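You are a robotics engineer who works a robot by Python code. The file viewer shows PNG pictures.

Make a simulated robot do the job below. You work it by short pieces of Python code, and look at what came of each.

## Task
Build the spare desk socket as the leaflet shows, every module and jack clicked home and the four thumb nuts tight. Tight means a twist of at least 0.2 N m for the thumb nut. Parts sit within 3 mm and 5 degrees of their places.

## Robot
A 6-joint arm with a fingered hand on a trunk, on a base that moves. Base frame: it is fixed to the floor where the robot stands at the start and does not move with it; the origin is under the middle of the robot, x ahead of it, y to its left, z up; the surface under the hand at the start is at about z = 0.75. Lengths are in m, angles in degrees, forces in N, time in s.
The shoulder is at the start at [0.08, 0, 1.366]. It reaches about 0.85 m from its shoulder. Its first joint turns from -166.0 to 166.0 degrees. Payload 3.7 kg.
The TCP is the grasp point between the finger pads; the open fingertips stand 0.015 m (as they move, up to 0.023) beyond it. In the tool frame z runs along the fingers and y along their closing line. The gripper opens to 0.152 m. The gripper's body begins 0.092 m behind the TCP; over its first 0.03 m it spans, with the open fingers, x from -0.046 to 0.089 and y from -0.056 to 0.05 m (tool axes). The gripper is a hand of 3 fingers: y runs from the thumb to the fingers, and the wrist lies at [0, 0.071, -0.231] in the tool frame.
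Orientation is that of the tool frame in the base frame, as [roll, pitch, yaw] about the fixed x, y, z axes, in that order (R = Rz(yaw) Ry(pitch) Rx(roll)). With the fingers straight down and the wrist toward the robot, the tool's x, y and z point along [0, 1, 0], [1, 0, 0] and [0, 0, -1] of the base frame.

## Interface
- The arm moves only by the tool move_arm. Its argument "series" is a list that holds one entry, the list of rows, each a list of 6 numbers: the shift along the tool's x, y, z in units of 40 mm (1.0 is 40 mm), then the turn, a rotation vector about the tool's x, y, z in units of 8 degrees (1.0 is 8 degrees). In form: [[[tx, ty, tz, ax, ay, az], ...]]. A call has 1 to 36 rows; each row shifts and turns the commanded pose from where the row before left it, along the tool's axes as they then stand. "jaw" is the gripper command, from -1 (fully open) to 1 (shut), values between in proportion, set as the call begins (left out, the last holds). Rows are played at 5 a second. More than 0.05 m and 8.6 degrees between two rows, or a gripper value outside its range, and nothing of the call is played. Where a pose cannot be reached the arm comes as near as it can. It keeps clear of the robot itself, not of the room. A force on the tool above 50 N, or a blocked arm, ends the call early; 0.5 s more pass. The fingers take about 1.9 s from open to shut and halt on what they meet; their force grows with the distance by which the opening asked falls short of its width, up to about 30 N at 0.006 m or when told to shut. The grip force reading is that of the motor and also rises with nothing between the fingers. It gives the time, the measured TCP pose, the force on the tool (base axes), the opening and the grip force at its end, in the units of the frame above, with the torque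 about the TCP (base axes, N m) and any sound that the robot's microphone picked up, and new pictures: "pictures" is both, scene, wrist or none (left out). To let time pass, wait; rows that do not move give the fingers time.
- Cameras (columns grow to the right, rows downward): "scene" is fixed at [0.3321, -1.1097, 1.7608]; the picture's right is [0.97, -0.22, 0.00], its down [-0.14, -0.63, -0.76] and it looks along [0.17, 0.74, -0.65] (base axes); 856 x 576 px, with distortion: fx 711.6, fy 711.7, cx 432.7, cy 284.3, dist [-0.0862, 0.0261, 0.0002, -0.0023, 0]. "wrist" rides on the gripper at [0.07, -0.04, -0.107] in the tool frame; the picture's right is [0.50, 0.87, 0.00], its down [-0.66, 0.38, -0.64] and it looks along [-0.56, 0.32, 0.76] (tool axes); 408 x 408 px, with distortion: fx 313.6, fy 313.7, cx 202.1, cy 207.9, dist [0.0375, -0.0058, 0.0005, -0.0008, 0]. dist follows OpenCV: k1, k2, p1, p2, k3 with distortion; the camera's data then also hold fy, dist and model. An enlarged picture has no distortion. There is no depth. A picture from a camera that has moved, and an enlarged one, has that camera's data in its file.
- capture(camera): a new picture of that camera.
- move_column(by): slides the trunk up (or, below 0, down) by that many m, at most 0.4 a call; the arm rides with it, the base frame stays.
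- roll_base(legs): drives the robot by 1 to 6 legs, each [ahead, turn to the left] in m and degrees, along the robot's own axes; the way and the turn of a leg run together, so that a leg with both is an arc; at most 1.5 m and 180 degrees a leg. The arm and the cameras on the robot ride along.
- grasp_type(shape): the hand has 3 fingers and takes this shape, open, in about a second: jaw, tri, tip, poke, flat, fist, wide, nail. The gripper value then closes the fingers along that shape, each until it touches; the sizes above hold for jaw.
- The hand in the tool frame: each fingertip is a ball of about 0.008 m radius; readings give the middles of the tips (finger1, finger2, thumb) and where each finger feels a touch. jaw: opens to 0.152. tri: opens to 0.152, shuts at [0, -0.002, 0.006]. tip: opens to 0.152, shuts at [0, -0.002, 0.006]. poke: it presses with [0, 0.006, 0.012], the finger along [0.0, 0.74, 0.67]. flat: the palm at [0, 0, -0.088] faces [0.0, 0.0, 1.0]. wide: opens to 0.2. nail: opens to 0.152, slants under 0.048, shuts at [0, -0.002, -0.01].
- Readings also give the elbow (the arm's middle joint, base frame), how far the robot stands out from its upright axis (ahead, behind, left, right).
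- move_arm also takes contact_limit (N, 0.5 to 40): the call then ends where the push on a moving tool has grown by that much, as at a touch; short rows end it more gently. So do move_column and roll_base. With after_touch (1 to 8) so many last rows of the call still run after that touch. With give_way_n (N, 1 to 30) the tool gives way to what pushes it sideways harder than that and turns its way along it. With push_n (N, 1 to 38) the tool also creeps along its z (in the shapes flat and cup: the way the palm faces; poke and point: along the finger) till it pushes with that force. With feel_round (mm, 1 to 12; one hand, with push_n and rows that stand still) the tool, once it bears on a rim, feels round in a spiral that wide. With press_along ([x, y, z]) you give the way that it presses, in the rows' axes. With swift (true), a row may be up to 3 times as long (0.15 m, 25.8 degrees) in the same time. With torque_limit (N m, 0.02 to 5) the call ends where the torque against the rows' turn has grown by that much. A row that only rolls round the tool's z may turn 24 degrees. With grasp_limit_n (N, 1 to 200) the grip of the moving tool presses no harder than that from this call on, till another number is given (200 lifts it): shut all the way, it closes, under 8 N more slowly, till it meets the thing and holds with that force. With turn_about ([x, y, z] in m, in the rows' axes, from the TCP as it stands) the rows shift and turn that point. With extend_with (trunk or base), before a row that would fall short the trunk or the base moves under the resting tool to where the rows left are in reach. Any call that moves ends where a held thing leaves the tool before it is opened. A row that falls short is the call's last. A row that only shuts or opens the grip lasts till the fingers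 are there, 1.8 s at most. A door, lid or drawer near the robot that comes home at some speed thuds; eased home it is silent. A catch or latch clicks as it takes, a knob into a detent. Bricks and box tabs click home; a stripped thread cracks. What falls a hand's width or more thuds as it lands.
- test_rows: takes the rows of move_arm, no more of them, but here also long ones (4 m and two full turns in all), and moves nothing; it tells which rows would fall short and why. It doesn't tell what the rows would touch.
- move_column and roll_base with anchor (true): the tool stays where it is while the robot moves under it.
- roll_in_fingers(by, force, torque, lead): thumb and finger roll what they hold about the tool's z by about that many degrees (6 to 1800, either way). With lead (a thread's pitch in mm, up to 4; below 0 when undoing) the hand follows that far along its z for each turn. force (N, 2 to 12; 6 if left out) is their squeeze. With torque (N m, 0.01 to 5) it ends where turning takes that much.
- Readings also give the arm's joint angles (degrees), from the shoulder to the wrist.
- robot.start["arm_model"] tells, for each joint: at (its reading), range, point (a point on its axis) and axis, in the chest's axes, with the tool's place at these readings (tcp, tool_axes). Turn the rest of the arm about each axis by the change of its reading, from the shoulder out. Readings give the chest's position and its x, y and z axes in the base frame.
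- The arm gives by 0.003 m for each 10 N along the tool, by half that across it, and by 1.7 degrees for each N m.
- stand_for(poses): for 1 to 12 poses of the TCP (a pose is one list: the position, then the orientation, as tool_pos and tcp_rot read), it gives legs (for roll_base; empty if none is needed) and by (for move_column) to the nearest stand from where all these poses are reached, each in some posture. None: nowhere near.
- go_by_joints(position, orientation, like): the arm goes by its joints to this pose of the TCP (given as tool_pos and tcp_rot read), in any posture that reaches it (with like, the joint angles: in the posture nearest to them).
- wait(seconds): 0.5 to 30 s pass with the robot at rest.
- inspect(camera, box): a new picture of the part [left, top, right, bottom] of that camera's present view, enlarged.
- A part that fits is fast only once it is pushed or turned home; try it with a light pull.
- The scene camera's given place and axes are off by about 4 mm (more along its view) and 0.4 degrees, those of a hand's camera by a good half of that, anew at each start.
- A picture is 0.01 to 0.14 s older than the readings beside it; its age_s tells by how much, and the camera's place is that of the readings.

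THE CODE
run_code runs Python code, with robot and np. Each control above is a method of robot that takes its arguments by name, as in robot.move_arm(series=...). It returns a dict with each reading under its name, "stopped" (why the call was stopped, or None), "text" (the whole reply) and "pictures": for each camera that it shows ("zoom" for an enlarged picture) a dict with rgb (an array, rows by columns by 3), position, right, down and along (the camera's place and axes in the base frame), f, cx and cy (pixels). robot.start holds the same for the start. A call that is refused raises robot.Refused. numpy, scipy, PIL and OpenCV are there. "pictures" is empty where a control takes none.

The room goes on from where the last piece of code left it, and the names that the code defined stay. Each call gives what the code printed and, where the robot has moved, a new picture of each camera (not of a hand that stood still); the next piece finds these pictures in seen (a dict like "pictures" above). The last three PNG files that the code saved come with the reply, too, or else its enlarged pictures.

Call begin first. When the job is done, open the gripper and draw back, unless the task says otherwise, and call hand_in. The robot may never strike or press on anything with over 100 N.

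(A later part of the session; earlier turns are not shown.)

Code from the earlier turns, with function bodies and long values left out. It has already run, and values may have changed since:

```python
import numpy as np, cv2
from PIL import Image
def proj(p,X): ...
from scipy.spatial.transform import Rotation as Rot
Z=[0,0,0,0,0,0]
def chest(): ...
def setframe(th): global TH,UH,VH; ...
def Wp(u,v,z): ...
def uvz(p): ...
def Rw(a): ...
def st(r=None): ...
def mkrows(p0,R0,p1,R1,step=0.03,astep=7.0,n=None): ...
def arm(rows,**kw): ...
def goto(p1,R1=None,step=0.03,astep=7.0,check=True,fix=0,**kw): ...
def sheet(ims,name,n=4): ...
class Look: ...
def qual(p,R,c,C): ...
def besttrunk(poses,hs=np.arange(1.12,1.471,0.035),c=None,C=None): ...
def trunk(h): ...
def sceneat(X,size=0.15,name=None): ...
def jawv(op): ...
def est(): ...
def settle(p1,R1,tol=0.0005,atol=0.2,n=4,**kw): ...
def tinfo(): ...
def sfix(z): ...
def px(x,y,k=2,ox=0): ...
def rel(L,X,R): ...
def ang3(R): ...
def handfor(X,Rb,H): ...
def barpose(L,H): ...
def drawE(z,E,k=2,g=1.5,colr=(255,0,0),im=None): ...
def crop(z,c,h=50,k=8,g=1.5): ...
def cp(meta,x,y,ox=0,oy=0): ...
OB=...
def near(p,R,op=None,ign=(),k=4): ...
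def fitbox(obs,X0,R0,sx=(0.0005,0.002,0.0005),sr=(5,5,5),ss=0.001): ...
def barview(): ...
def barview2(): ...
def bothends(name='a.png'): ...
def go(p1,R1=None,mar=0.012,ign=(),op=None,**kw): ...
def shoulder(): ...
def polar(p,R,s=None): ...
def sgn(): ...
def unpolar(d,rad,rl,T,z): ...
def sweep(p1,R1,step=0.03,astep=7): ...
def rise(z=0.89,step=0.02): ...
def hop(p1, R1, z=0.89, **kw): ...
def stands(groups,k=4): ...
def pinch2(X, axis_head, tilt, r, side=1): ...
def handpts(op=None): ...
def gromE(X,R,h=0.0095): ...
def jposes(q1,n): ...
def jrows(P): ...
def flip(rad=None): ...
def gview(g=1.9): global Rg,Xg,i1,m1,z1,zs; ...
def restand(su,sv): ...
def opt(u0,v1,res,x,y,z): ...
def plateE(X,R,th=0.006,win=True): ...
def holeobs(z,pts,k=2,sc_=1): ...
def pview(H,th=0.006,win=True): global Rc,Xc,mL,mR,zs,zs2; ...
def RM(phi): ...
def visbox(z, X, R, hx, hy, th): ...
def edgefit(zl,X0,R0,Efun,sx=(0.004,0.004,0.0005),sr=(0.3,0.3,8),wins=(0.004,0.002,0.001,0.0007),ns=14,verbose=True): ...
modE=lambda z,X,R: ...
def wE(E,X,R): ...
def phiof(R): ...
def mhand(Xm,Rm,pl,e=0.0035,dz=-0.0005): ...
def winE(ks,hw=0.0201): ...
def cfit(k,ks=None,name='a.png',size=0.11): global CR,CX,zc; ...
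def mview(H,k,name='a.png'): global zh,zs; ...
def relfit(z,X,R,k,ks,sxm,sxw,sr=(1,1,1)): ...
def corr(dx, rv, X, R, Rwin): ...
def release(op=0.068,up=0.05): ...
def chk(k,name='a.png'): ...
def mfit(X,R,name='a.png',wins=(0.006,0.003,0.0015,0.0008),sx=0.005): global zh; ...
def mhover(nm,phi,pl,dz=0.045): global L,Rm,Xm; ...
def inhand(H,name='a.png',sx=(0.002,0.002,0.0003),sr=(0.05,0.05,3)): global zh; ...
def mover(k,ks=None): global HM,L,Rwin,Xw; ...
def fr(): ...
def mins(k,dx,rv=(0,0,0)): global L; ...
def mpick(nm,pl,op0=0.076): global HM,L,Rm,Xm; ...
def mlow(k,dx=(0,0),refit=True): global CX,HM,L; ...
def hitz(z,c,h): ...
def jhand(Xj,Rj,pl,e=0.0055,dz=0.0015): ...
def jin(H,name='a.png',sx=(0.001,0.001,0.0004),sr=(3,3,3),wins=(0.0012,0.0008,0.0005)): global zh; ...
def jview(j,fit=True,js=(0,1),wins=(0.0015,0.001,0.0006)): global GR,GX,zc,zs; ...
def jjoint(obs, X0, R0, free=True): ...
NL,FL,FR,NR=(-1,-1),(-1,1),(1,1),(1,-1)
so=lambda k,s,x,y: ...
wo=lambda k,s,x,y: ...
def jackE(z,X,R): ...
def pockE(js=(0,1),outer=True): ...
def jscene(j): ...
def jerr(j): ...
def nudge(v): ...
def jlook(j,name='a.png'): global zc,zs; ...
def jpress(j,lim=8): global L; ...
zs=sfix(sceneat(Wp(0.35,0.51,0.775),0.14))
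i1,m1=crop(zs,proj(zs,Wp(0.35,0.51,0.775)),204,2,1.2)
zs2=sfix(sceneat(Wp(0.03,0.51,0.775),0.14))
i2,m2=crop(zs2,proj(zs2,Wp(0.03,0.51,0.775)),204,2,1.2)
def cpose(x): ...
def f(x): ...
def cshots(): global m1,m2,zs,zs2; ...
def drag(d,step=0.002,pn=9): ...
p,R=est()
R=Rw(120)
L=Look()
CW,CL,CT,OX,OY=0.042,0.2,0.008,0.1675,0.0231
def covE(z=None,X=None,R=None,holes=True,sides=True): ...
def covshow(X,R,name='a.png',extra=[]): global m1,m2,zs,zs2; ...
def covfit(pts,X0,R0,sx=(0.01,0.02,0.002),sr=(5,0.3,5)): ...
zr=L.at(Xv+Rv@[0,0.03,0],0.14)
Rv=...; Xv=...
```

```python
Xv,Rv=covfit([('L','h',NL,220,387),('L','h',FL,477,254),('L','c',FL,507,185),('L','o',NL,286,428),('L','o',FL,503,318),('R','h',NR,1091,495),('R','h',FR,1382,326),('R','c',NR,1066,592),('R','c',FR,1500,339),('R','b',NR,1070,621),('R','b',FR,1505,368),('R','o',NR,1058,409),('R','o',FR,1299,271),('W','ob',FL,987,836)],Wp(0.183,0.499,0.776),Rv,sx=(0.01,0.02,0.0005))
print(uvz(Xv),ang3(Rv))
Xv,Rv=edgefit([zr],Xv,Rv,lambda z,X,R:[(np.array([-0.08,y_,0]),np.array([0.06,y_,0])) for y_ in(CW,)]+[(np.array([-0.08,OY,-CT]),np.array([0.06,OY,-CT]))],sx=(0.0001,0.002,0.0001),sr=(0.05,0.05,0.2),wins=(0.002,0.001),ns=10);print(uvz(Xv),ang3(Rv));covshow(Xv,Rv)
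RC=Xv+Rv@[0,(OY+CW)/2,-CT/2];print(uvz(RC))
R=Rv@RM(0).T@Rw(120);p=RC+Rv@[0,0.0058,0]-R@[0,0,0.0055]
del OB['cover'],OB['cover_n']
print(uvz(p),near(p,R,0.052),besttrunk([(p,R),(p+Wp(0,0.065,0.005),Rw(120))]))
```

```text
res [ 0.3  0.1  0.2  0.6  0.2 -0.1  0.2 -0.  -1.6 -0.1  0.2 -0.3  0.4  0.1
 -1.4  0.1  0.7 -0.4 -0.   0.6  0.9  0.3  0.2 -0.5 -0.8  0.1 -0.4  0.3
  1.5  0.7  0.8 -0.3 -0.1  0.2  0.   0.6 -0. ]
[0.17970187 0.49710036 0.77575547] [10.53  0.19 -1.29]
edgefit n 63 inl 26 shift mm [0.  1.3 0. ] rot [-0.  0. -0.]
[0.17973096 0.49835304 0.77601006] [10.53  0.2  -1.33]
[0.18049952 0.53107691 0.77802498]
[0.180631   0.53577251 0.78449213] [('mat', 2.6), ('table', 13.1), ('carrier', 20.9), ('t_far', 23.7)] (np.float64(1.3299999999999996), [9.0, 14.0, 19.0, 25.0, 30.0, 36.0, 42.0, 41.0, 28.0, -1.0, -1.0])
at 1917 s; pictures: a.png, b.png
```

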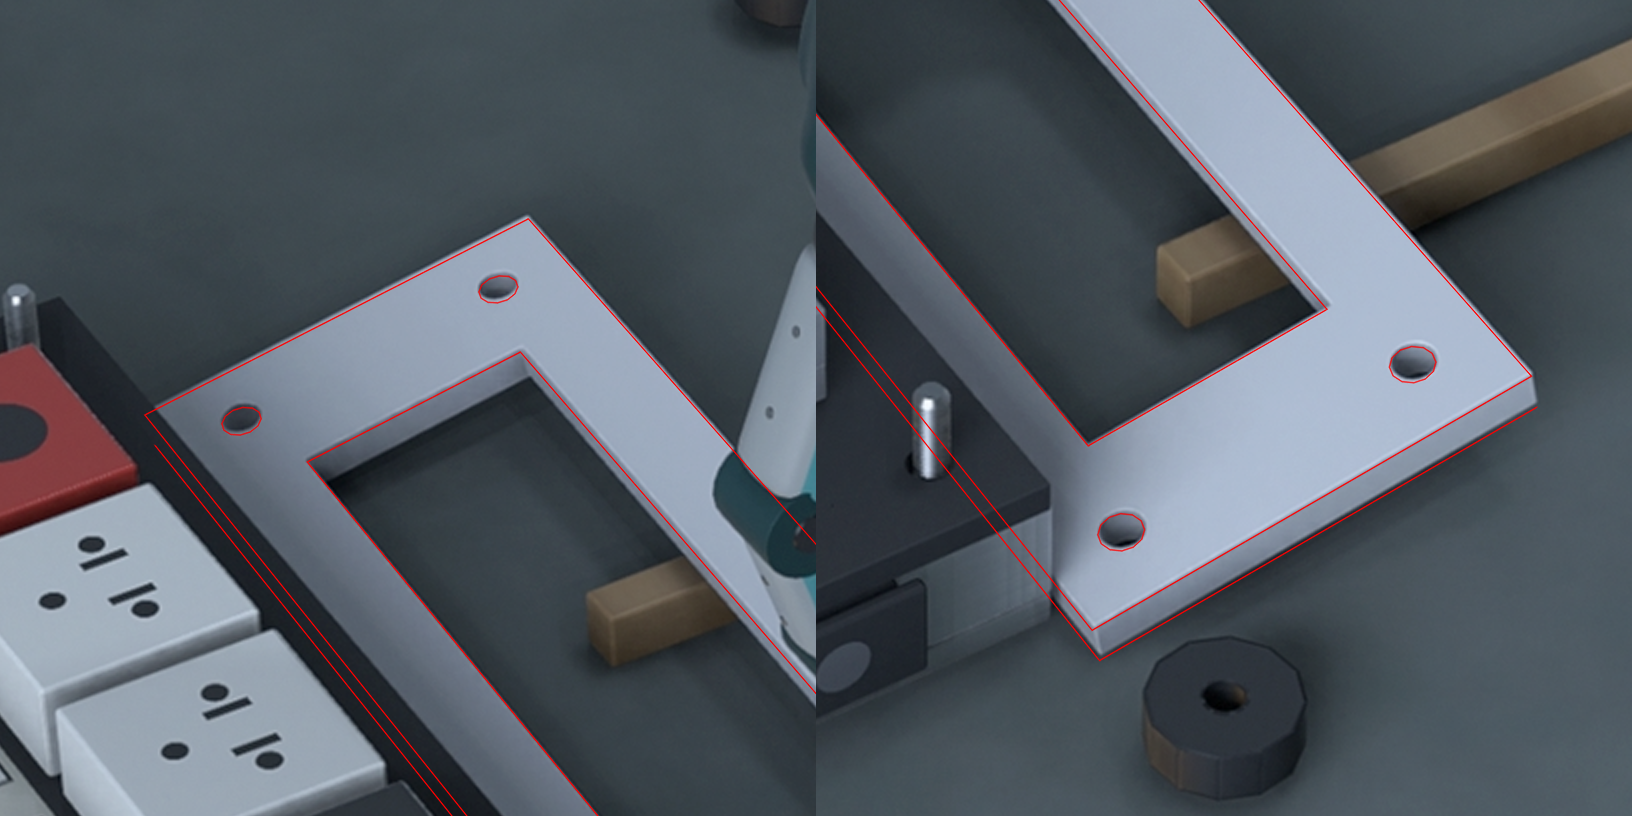

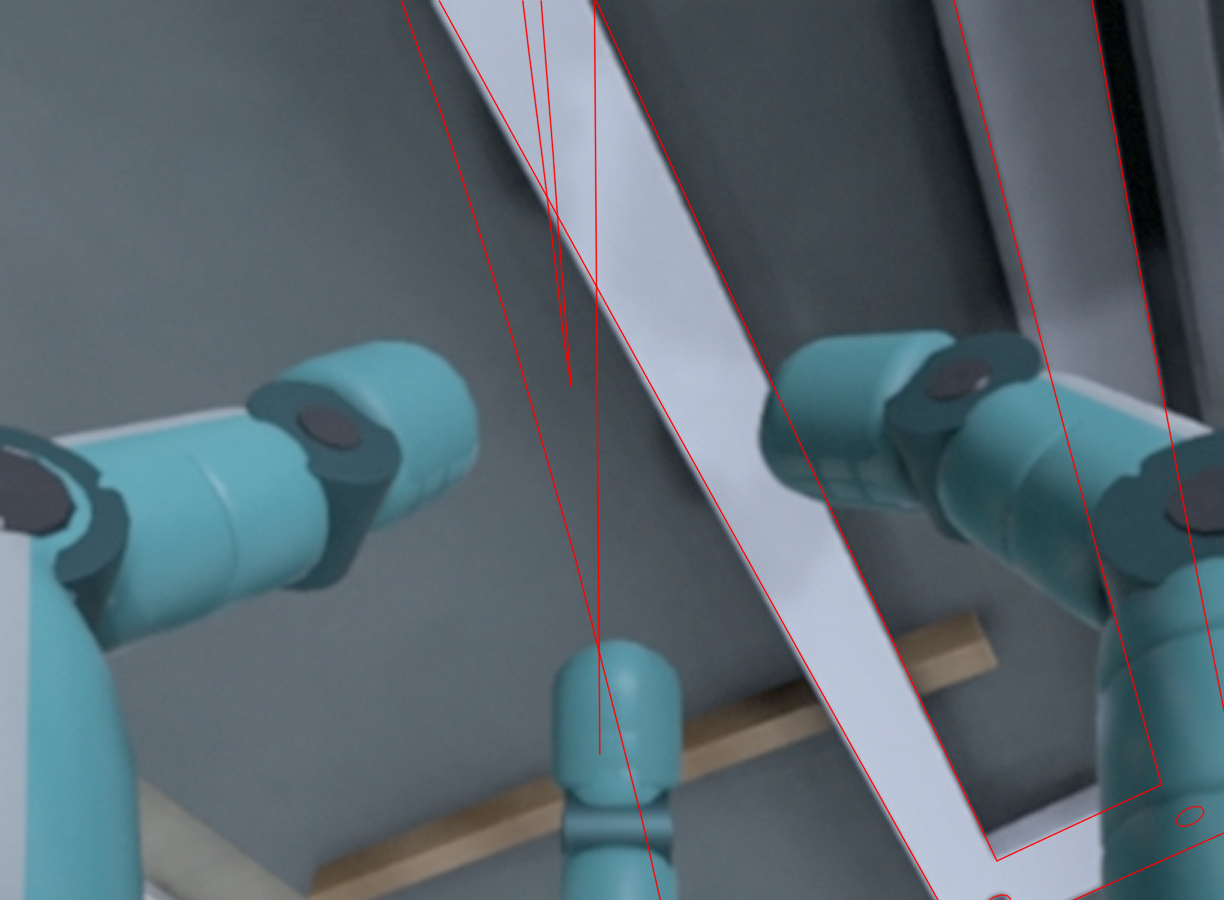

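```python
Xv=Xv+VH*0.0007;RC=Xv+Rv@[0,(OY+CW)/2,-CT/2];p=RC+Rv@[0,0.0055,0]-R@[0,0,0.0055]
arm([Z]*3,jaw=jawv(0.052));trunk(1.36)
go(p+[0,0,0.03],R);L=settle(p+[0,0,0.022],R,n=3)
r=goto(p,R,step=0.004,contact_limit=2,check=False);assert not r['stopped'];L=settle(p,R,n=3,contact_limit=2);st()
for op in(0.038,0.033,0.029,0.025,0.015):
    arm([Z]*3,jaw=jawv(op),grasp_limit_n=25);print(op,fr())
L=Look();st();tinfo();covshow(Xv,Rv)
```

```text
settle 2 err uvz mm [0.7 0.5 0.3] rot [ 0.21 -0.18  0.1 ]
settle 2 err uvz mm [-1.1 -0.5 -0. ] rot [ 0.28 -0.22 -0.4 ]
t 1927.0 uvz [0.1817 0.5367 0.7858] head 118.6 tilt 10.3 F [-0.16, 0.19, 0.04] T [0.01, 0.01, 0.01] open 0.0519 gf 0.0 q [3.6, 7.3, 0.0, 85.7, -36.3, -64.0, -111.4] ch 1.360 
0.038 ([27.6, 27.7, 27.6], [False, False, False], 0.1)
0.033 ([25.3, 25.1, 25.3], [False, False, False], 0.1)
0.029 ([22.9, 23.4, 23.3], [False, False, False], 0.1)
0.025 ([22.2, 15.7, 17.1], [True, True, True], 10.2)
0.015 ([22.2, 13.7, 13.1], [True, True, True], 24.9)
t 1933.4 uvz [0.1822 0.5365 0.7862] head 118.7 tilt 10.3 F [-0.05, 1.23, 0.37] T [-0.04, 0.16, -0.01] open 0.0252 gf 24.9 q [3.5, 7.3, 0.0, 85.8, -36.6, -64.0, -111.2] ch 1.360 
   | touch: [[0.0149, 0.0093, 0.0049], [-0.0056, 0.0091, 0.0028], [0.0051, -0.01, 0.0031]]
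  finger 0 touch uvz [0.1811 0.5204 0.7775] from ball mm [0.4 4.4 1.6]
  finger 1 touch uvz [0.1714 0.5377 0.7828] from ball mm [ 1.1 -6.4 -1. ]
  finger 2 touch uvz [0.1933 0.5377 0.7825] from ball mm [-0.1 -6.  -1.3]
at 1933 s; pictures: scene, wrist, a.png, b.png
```

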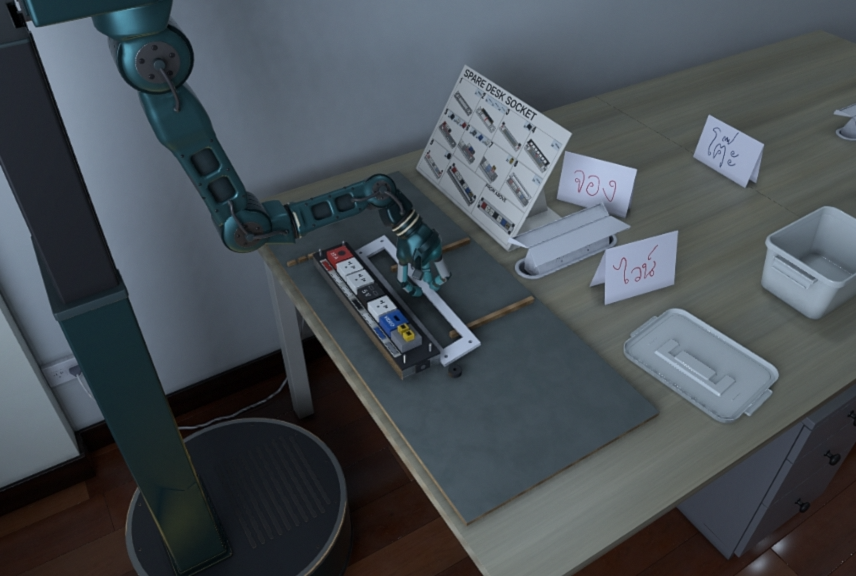

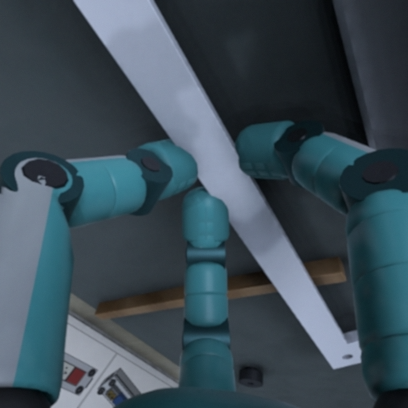

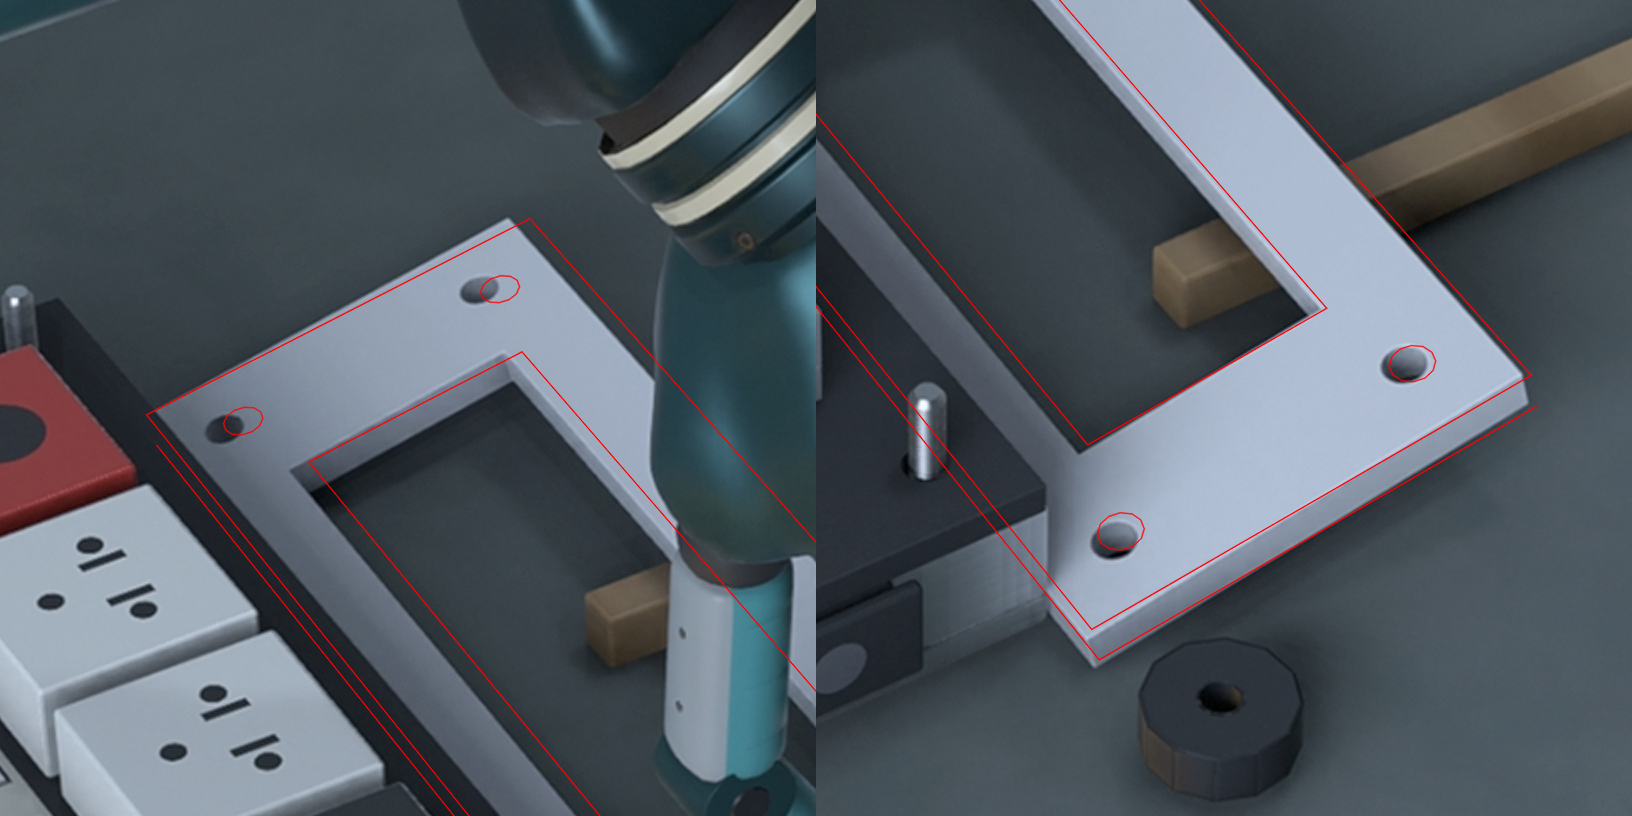

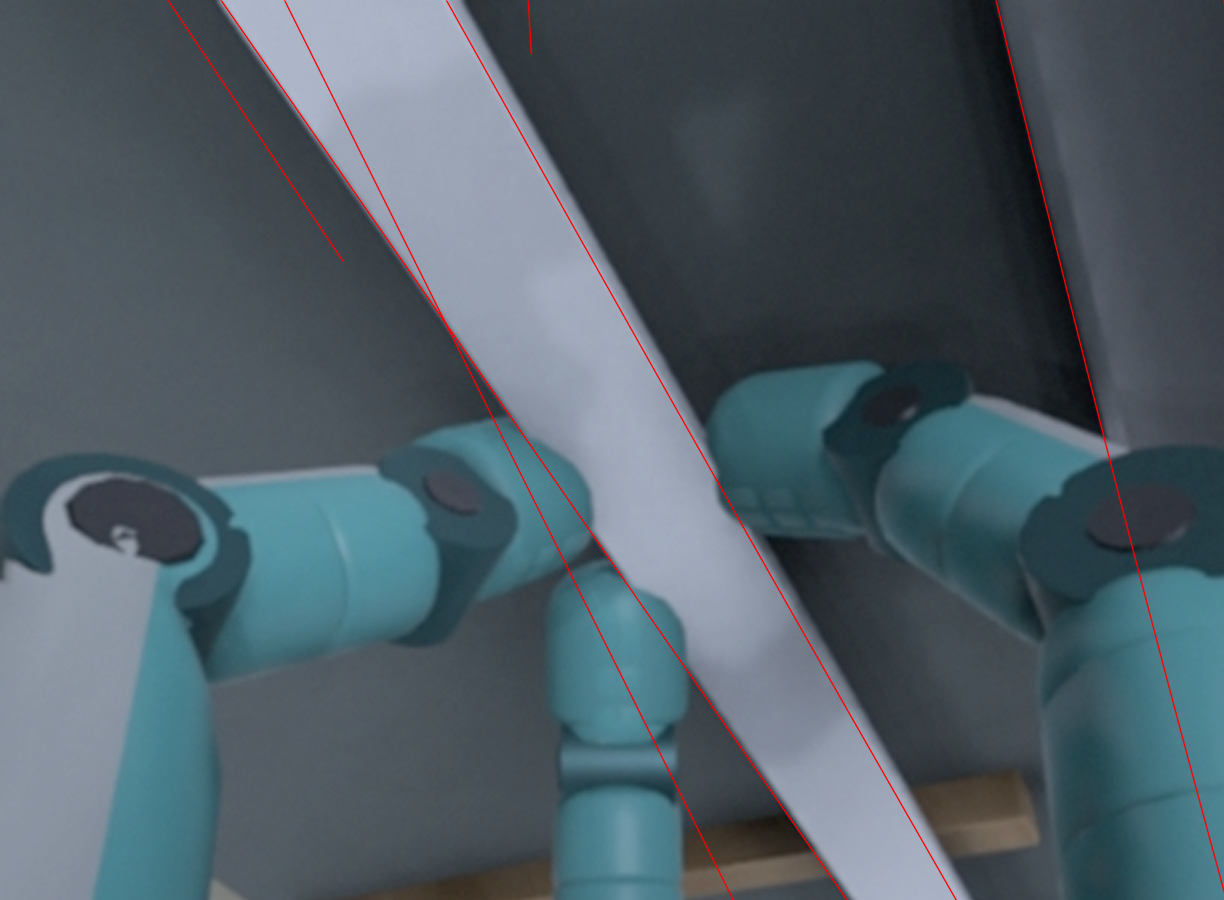

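```python
Xv=Xv-VH*0.002+[0,0,0.0003];HV=rel(L,Xv,Rv)
p,R=handfor(Xv+VH*0.009+[0,0,0.001],Rv,HV);r=arm(mkrows(L.p,L.R,p,R,n=6),contact_limit=8);L=Look();st();print(fr())
X,R_=barpose(L,HV);piv=X+R_@[0,OY,-CT];R2=RM(-1.0)@Rot.from_euler('x',-2,degrees=True).as_matrix()
X2=np.r_[piv[:2],0.7745]-R2@[0,OY,-CT];p,R=handfor(X2,R2,HV)
r=arm(mkrows(L.p,L.R,p,R,n=12),contact_limit=8);L=Look();st();print(fr());tinfo();Xv,Rv=barpose(L,HV);print(uvz(Xv),ang3(Rv));covshow(Xv,Rv)
```

```text
t 1935.6 uvz [0.1816 0.5443 0.7868] head 118.6 tilt 9.9 F [-0.78, -0.51, 1.14] T [-0.07, 0.17, 0.03] open 0.0235 gf 25.2 q [3.4, 9.0, 0.0, 83.8, -36.7, -64.2, -111.2] ch 1.360 
   | touch: [[0.0167, 0.0091, 0.0058], [-0.0046, 0.006, 0.0019], [0.0043, -0.0079, 0.0021]]
([23.1, 9.5, 10.1], [True, True, True], 25.2)
t 1938.8 uvz [0.1823 0.5472 0.7838] head 119.2 tilt 1.7 F [0.13, -0.09, 0.04] T [0.03, -0.03, 0.0] open 0.0233 gf 24.6 q [3.2, 17.7, 0.0, 73.1, -34.8, -71.9, -117.3] ch 1.360 
   | touch: [[0.0171, 0.0103, 0.0061], [-0.0018, 0.0047, 0.0013], [0.0034, -0.0047, 0.0015]]
([24.4, 7.8, 7.9], [True, True, True], 24.6)
  finger 0 touch uvz [0.1817 0.5273 0.7777] from ball mm [-0.7  4.4  0.6]
  finger 1 touch uvz [0.1773 0.5466 0.782 ] from ball mm [ 1.6 -5.  -1.8]
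  finger 2 touch uvz [0.1881 0.5467 0.7818] from ball mm [-1.5 -4.  -1.8]
[0.18076917 0.50725992 0.78251622] [-1.47  0.05 -1.13]
at 1939 s; pictures: scene, wrist, a.png, b.png
```

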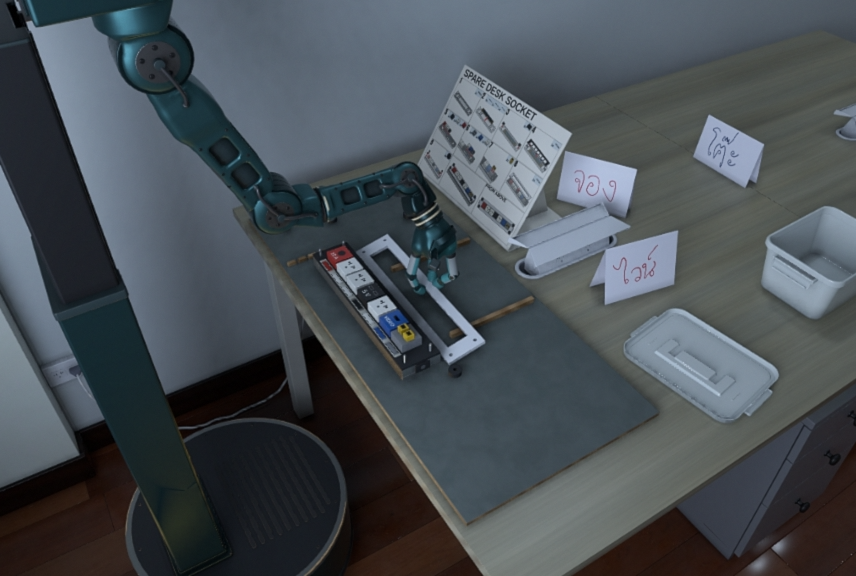

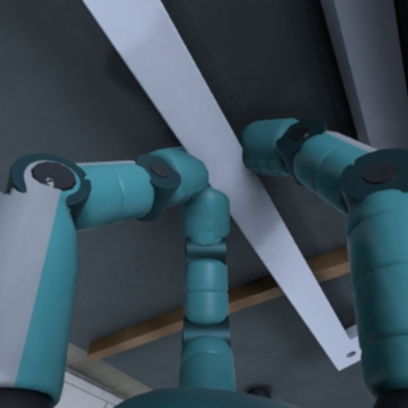

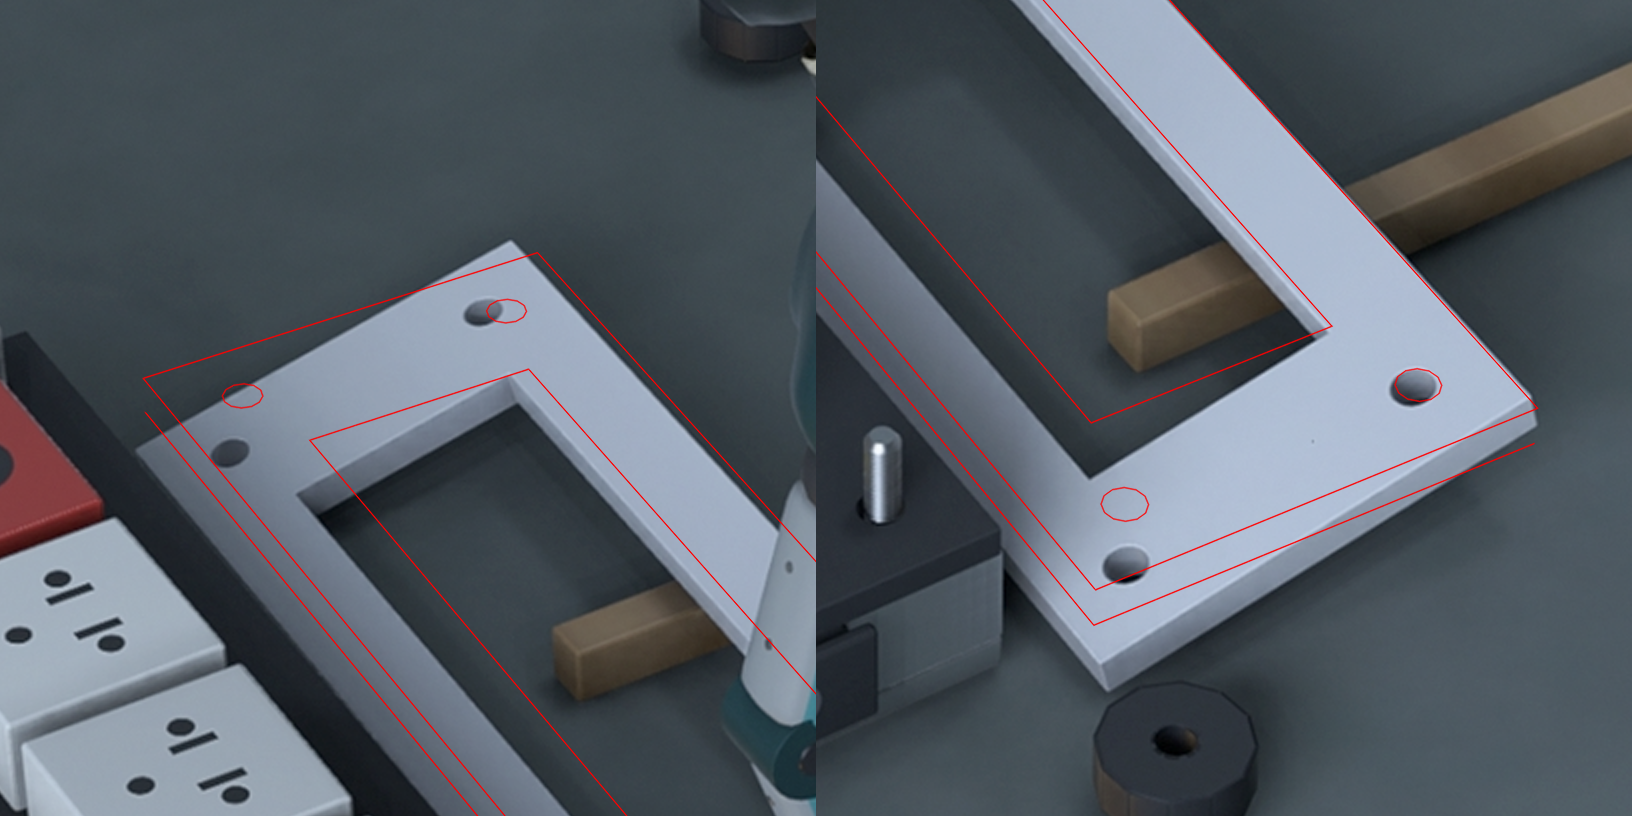

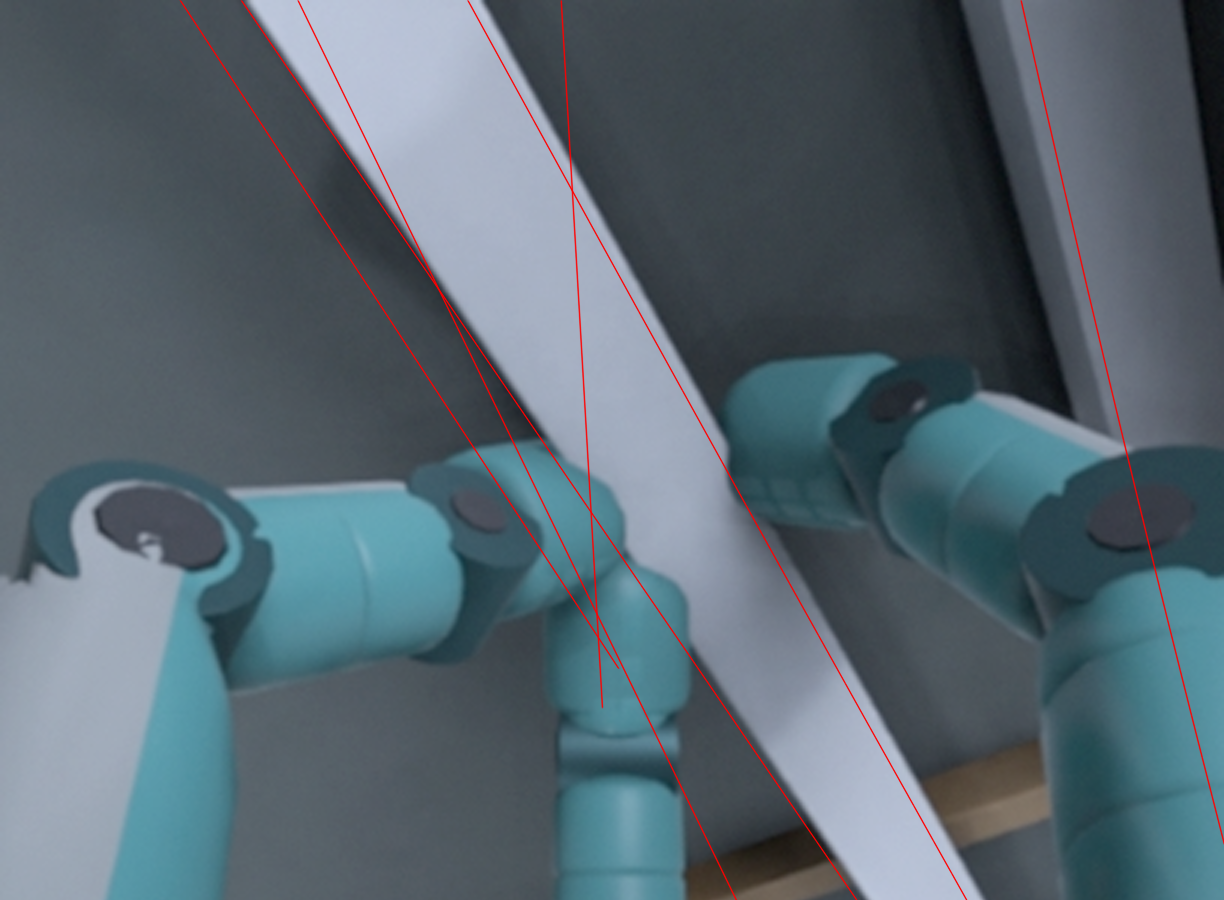

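```python
piv=Wp(0.181,0.529,0.7745);Q=Rot.from_rotvec(-UH*np.radians(13)).as_matrix()
p,R=piv+Q@(L.p-piv)-[0,0,0.001],Q@L.R;print(near(p,R),qual(p,R,*chest())[0])
r=arm(mkrows(L.p,L.R,p,R,n=13),contact_limit=8);L=Look();st();print(fr());tinfo()
Xv,Rv=Wp(0.181,0.506,0.7812),RM(-0.6);covshow(Xv,Rv)
```

```text
[('mat', 7.1), ('table', 17.6), ('carrier', 56.6), ('bat1', 57.6)] 34.32936600111188
t 1942.3 uvz [0.1828 0.5484 0.7776] head 118.5 tilt 14.8 F [-0.18, -0.1, -0.1] T [0.0, -0.04, -0.01] open 0.0234 gf 25.1 q [2.8, 29.6, 0.0, 52.2, -34.9, -75.5, -119.4] ch 1.360 
   | touch: [[0.0182, 0.0099, 0.0057], [-0.0019, 0.0045, 0.0015], [0.0025, -0.0034, 0.0013]]
([24.4, 7.0, 7.9], [True, True, True], 25.1)
  finger 0 touch uvz [0.1828 0.5269 0.777 ] from ball mm [0.1 3.8 0.1]
  finger 1 touch uvz [0.1777 0.5474 0.7759] from ball mm [ 1.5 -3.8 -0.6]
  finger 2 touch uvz [0.1868 0.5475 0.7761] from ball mm [-3.  -4.1 -0.7]
at 1942 s; pictures: scene, wrist, a.png, b.png
```

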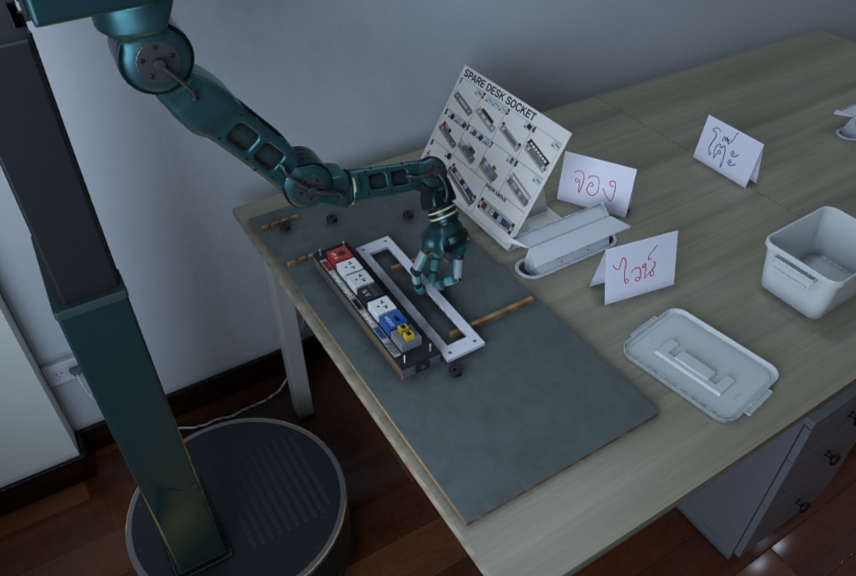

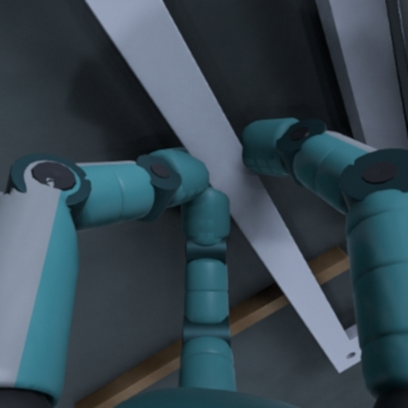

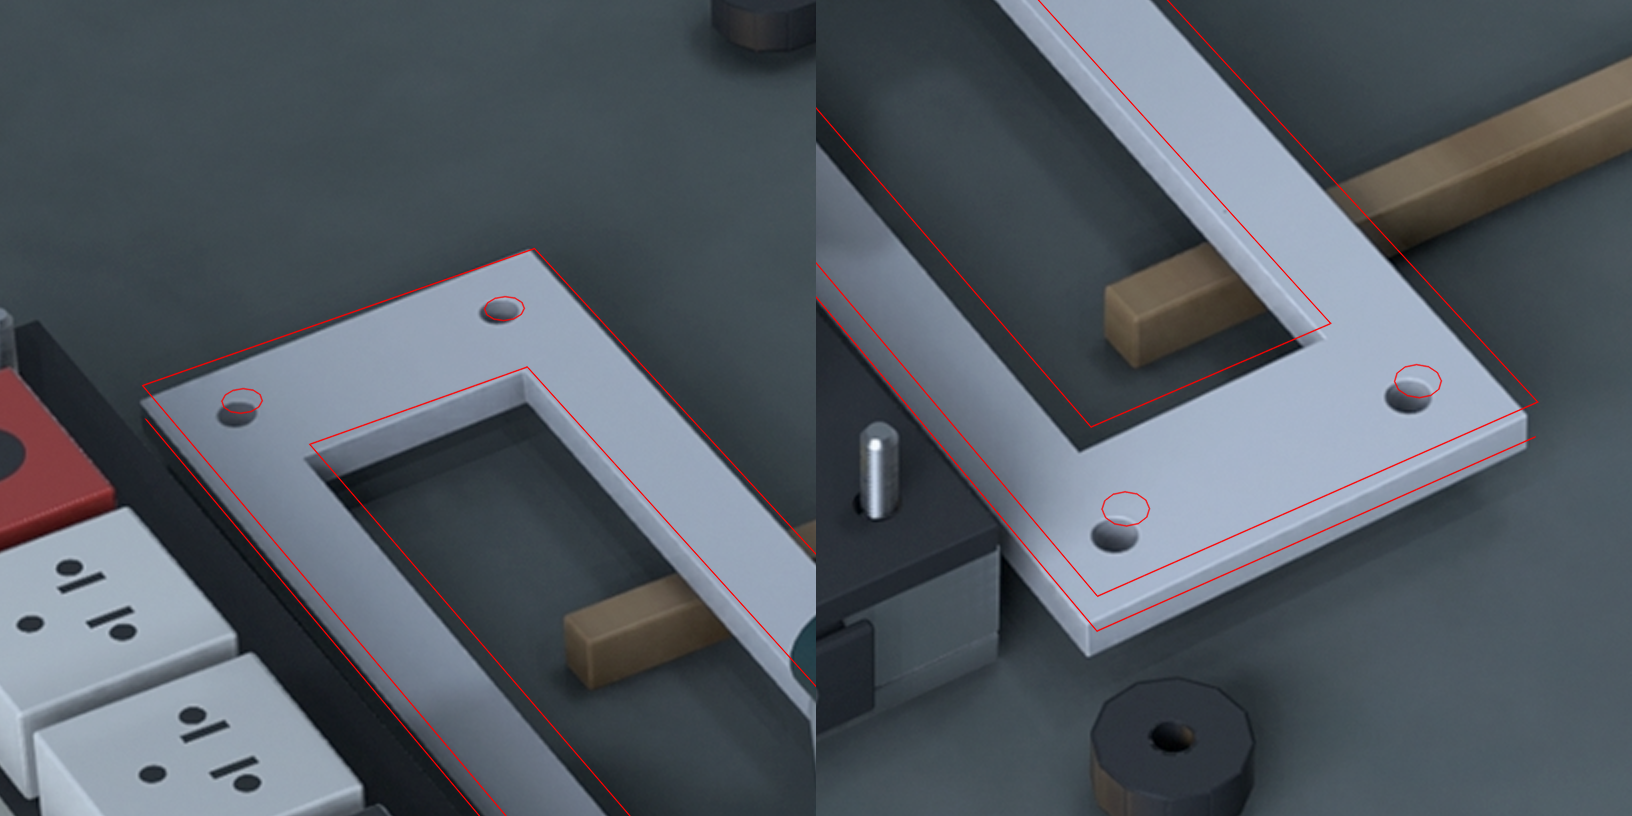

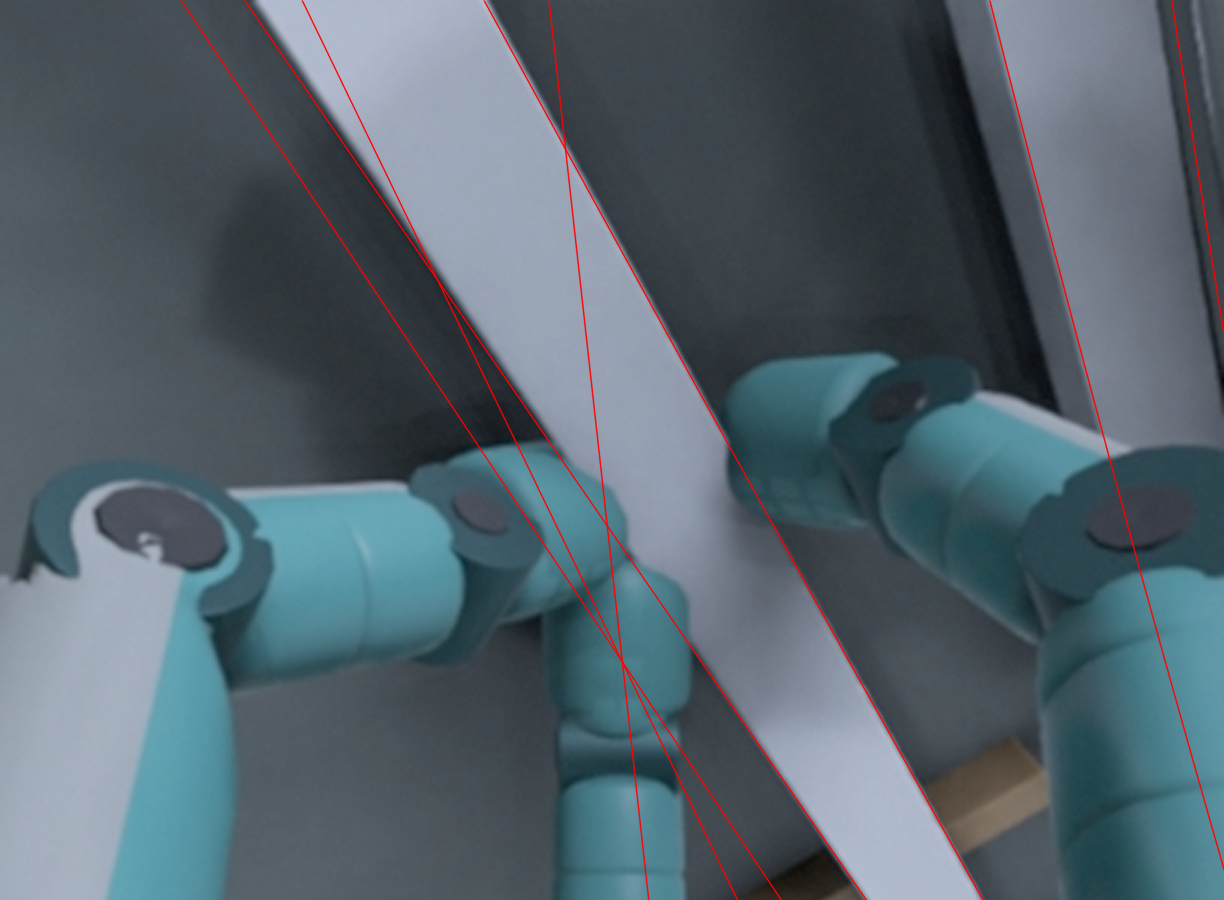

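```python
Q=Rot.from_rotvec(-UH*np.radians(4)).as_matrix();piv=Wp(0.181,0.535,0.776)
p,R=piv+Q@(L.p-piv)+[0,0,0.003],Q@L.R;print(besttrunk([(p,R),(p+VH*0.065,R)]))
r=arm(mkrows(L.p,L.R,p,R,n=6),contact_limit=8);L=Look();st();print(fr())
h,sc_=besttrunk([(p,R),(p+VH*0.065,R)])
if qual(p+VH*0.065,R,*chest())[0]<15: trunk(h);L=Look();st()
Xv,Rv=Wp(0.181,0.506,0.7835),RM(-0.8);covshow(Xv,Rv)
```

```text
(np.float64(1.2599999999999998), [-1.0, 3.0, 8.0, 13.0, 19.0, 6.0, -1.0, -1.0, -1.0, -1.0, -1.0])
t 1944.5 uvz [0.1822 0.5471 0.7807] head 118.0 tilt 18.8 F [-0.08, 0.39, 0.1] T [0.03, -0.07, -0.01] open 0.0234 gf 25.3 q [2.7, 34.2, 0.0, 43.6, -35.1, -75.6, -119.4] ch 1.360 
   | touch: [[0.0168, 0.0103, 0.006], [-0.0025, 0.0048, 0.0], [0.0029, -0.0044, 0.0012]]
([24.4, 7.0, 7.9], [True, True, True], 25.3)
t 1947.0 uvz [0.1823 0.5475 0.7808] head 118.0 tilt 18.8 F [0.18, 0.22, 0.18] T [0.02, -0.09, -0.02] open 0.0234 gf 25.2 q [2.7, 31.2, 0.0, 71.0, -34.1, -95.8, -133.2] ch 1.262 
   | touch: [[0.0178, 0.0101, 0.0061], [-0.0022, 0.0051, 0.0011], [0.0027, -0.004, 0.0009]]
at 1947 s; pictures: scene, wrist, a.png, b.png
```

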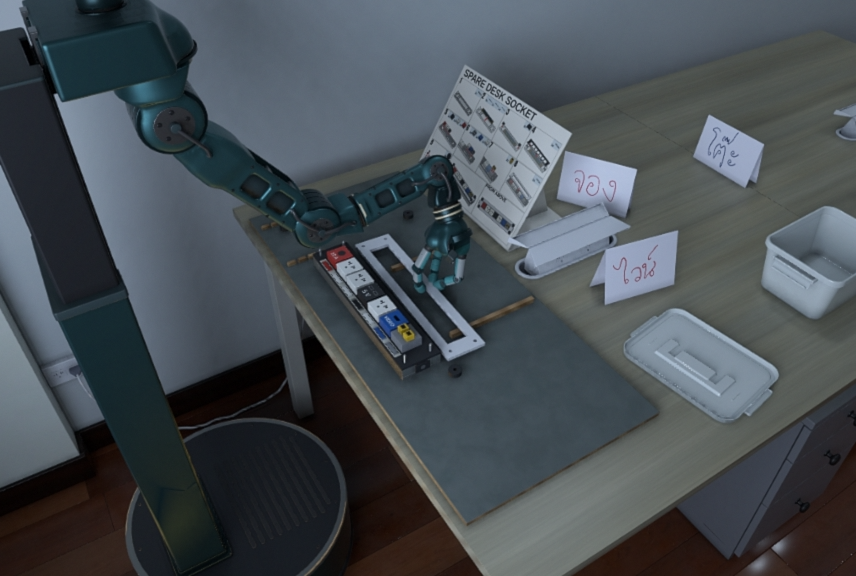

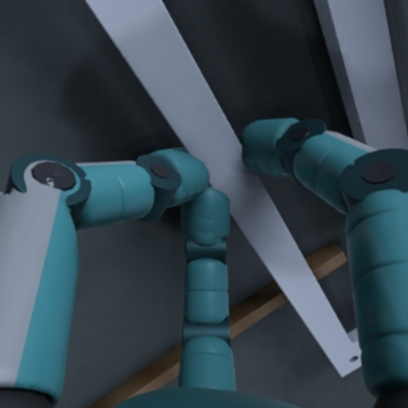

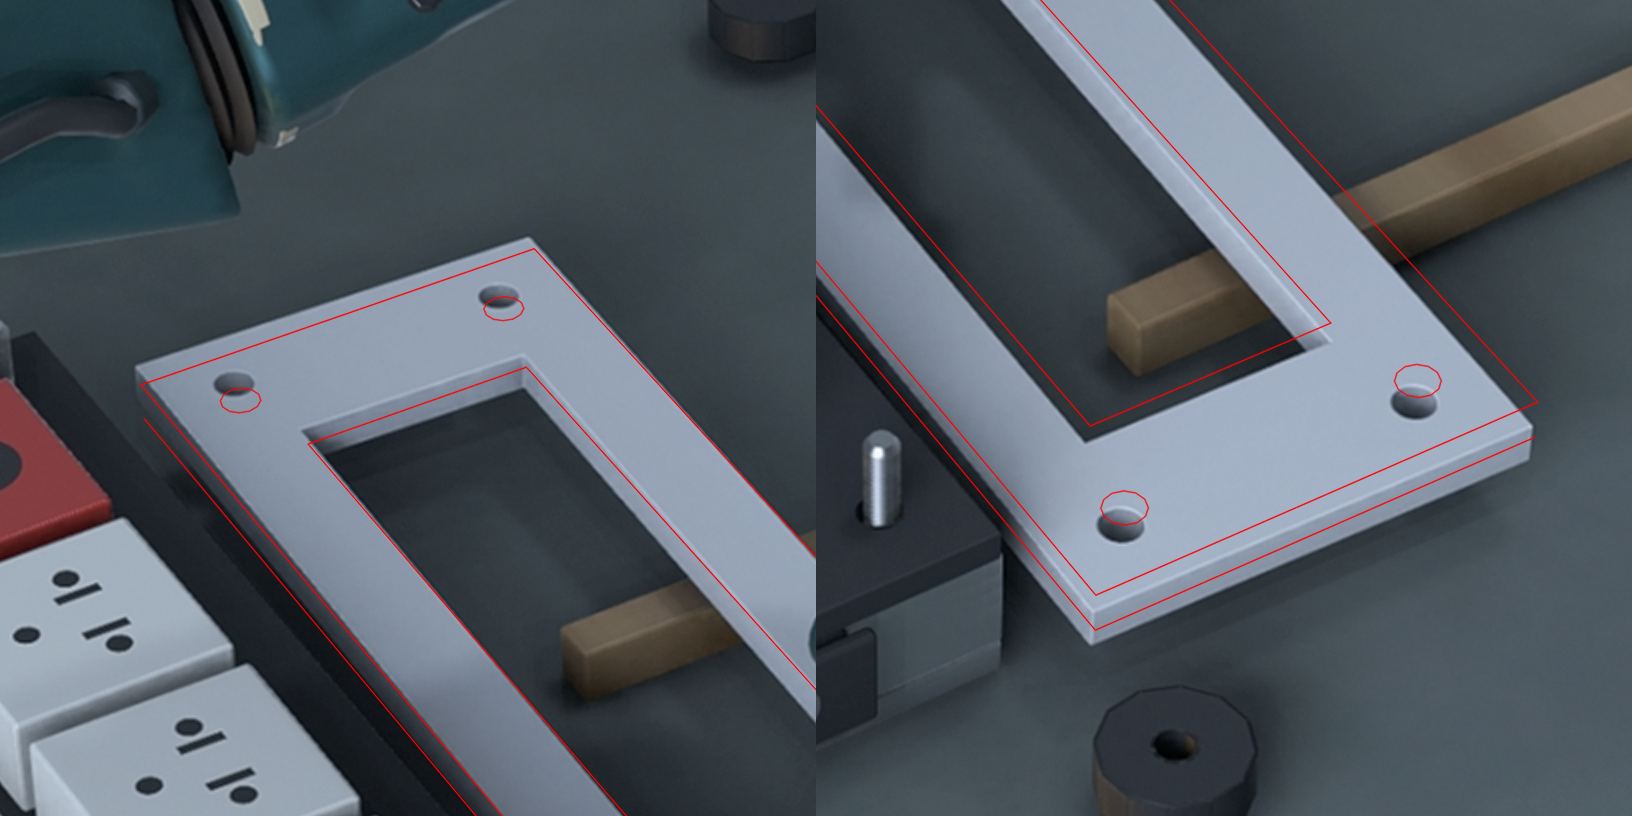

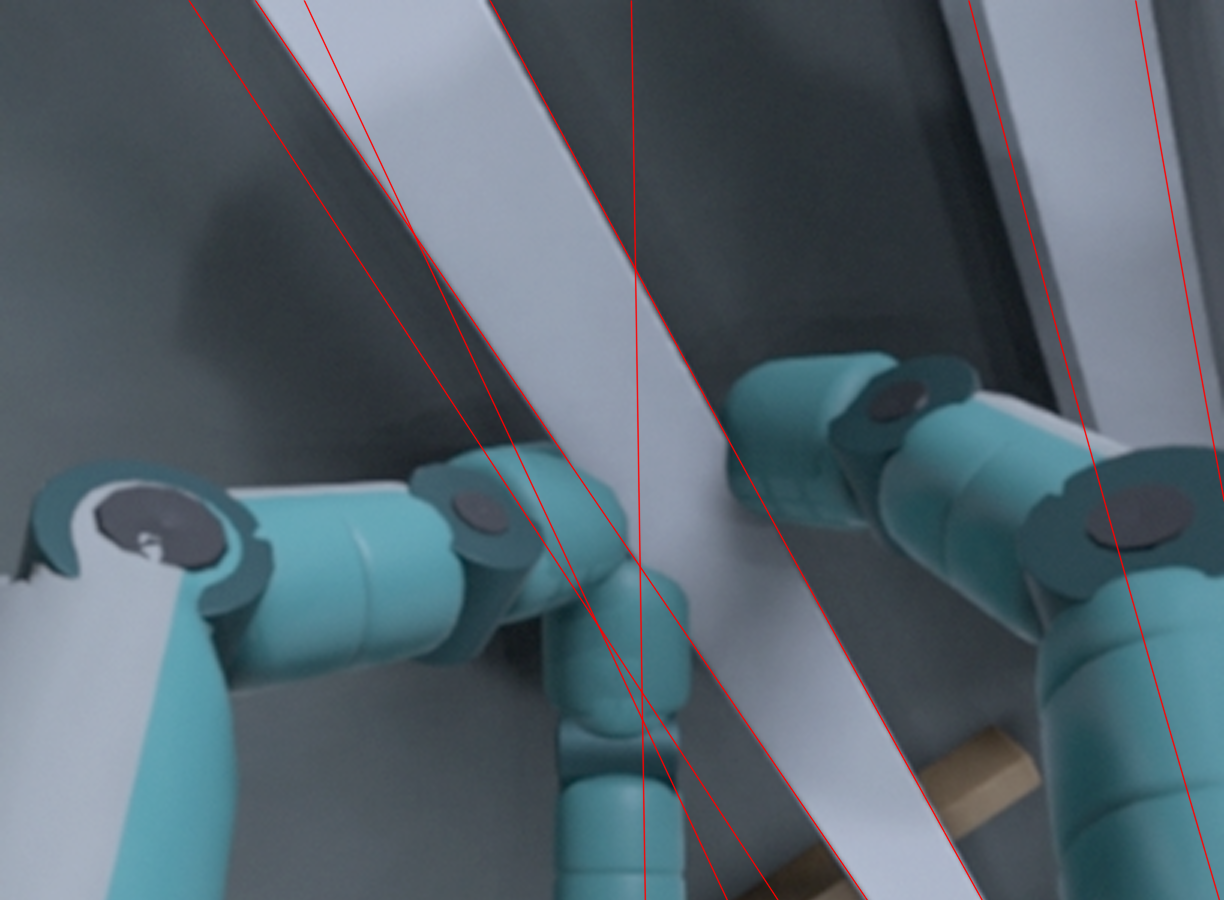

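```python
p,R=L.p+VH*0.058,L.R;print(near(p,R),qual(p,R,*chest())[0])
r=arm(mkrows(L.p,L.R,p,R,n=24),contact_limit=4);p0=L.p;L=Look();st();print(fr())
Xv=Xv+(L.p-p0);covshow(Xv,Rv)
```

```text
[('mat', 9.3), ('table', 19.8), ('bat1', 57.1), ('leaflet', 63.8)] 27.222213511190773
t 1952.7 uvz [0.1823 0.6076 0.7797] head 118.0 tilt 18.8 F [-0.26, -0.23, 0.26] T [0.02, -0.07, 0.02] open 0.0235 gf 24.8 q [2.5, 45.0, 0.0, 44.7, -34.0, -85.5, -126.0] ch 1.262 
   | touch: [[0.0174, 0.0102, 0.0062], [-0.0021, 0.0039, 0.0017], [0.0023, -0.0041, 0.0014]]
([24.4, 7.6, 7.9], [True, True, True], 24.8)
at 1953 s; pictures: scene, wrist, a.png, b.png
```

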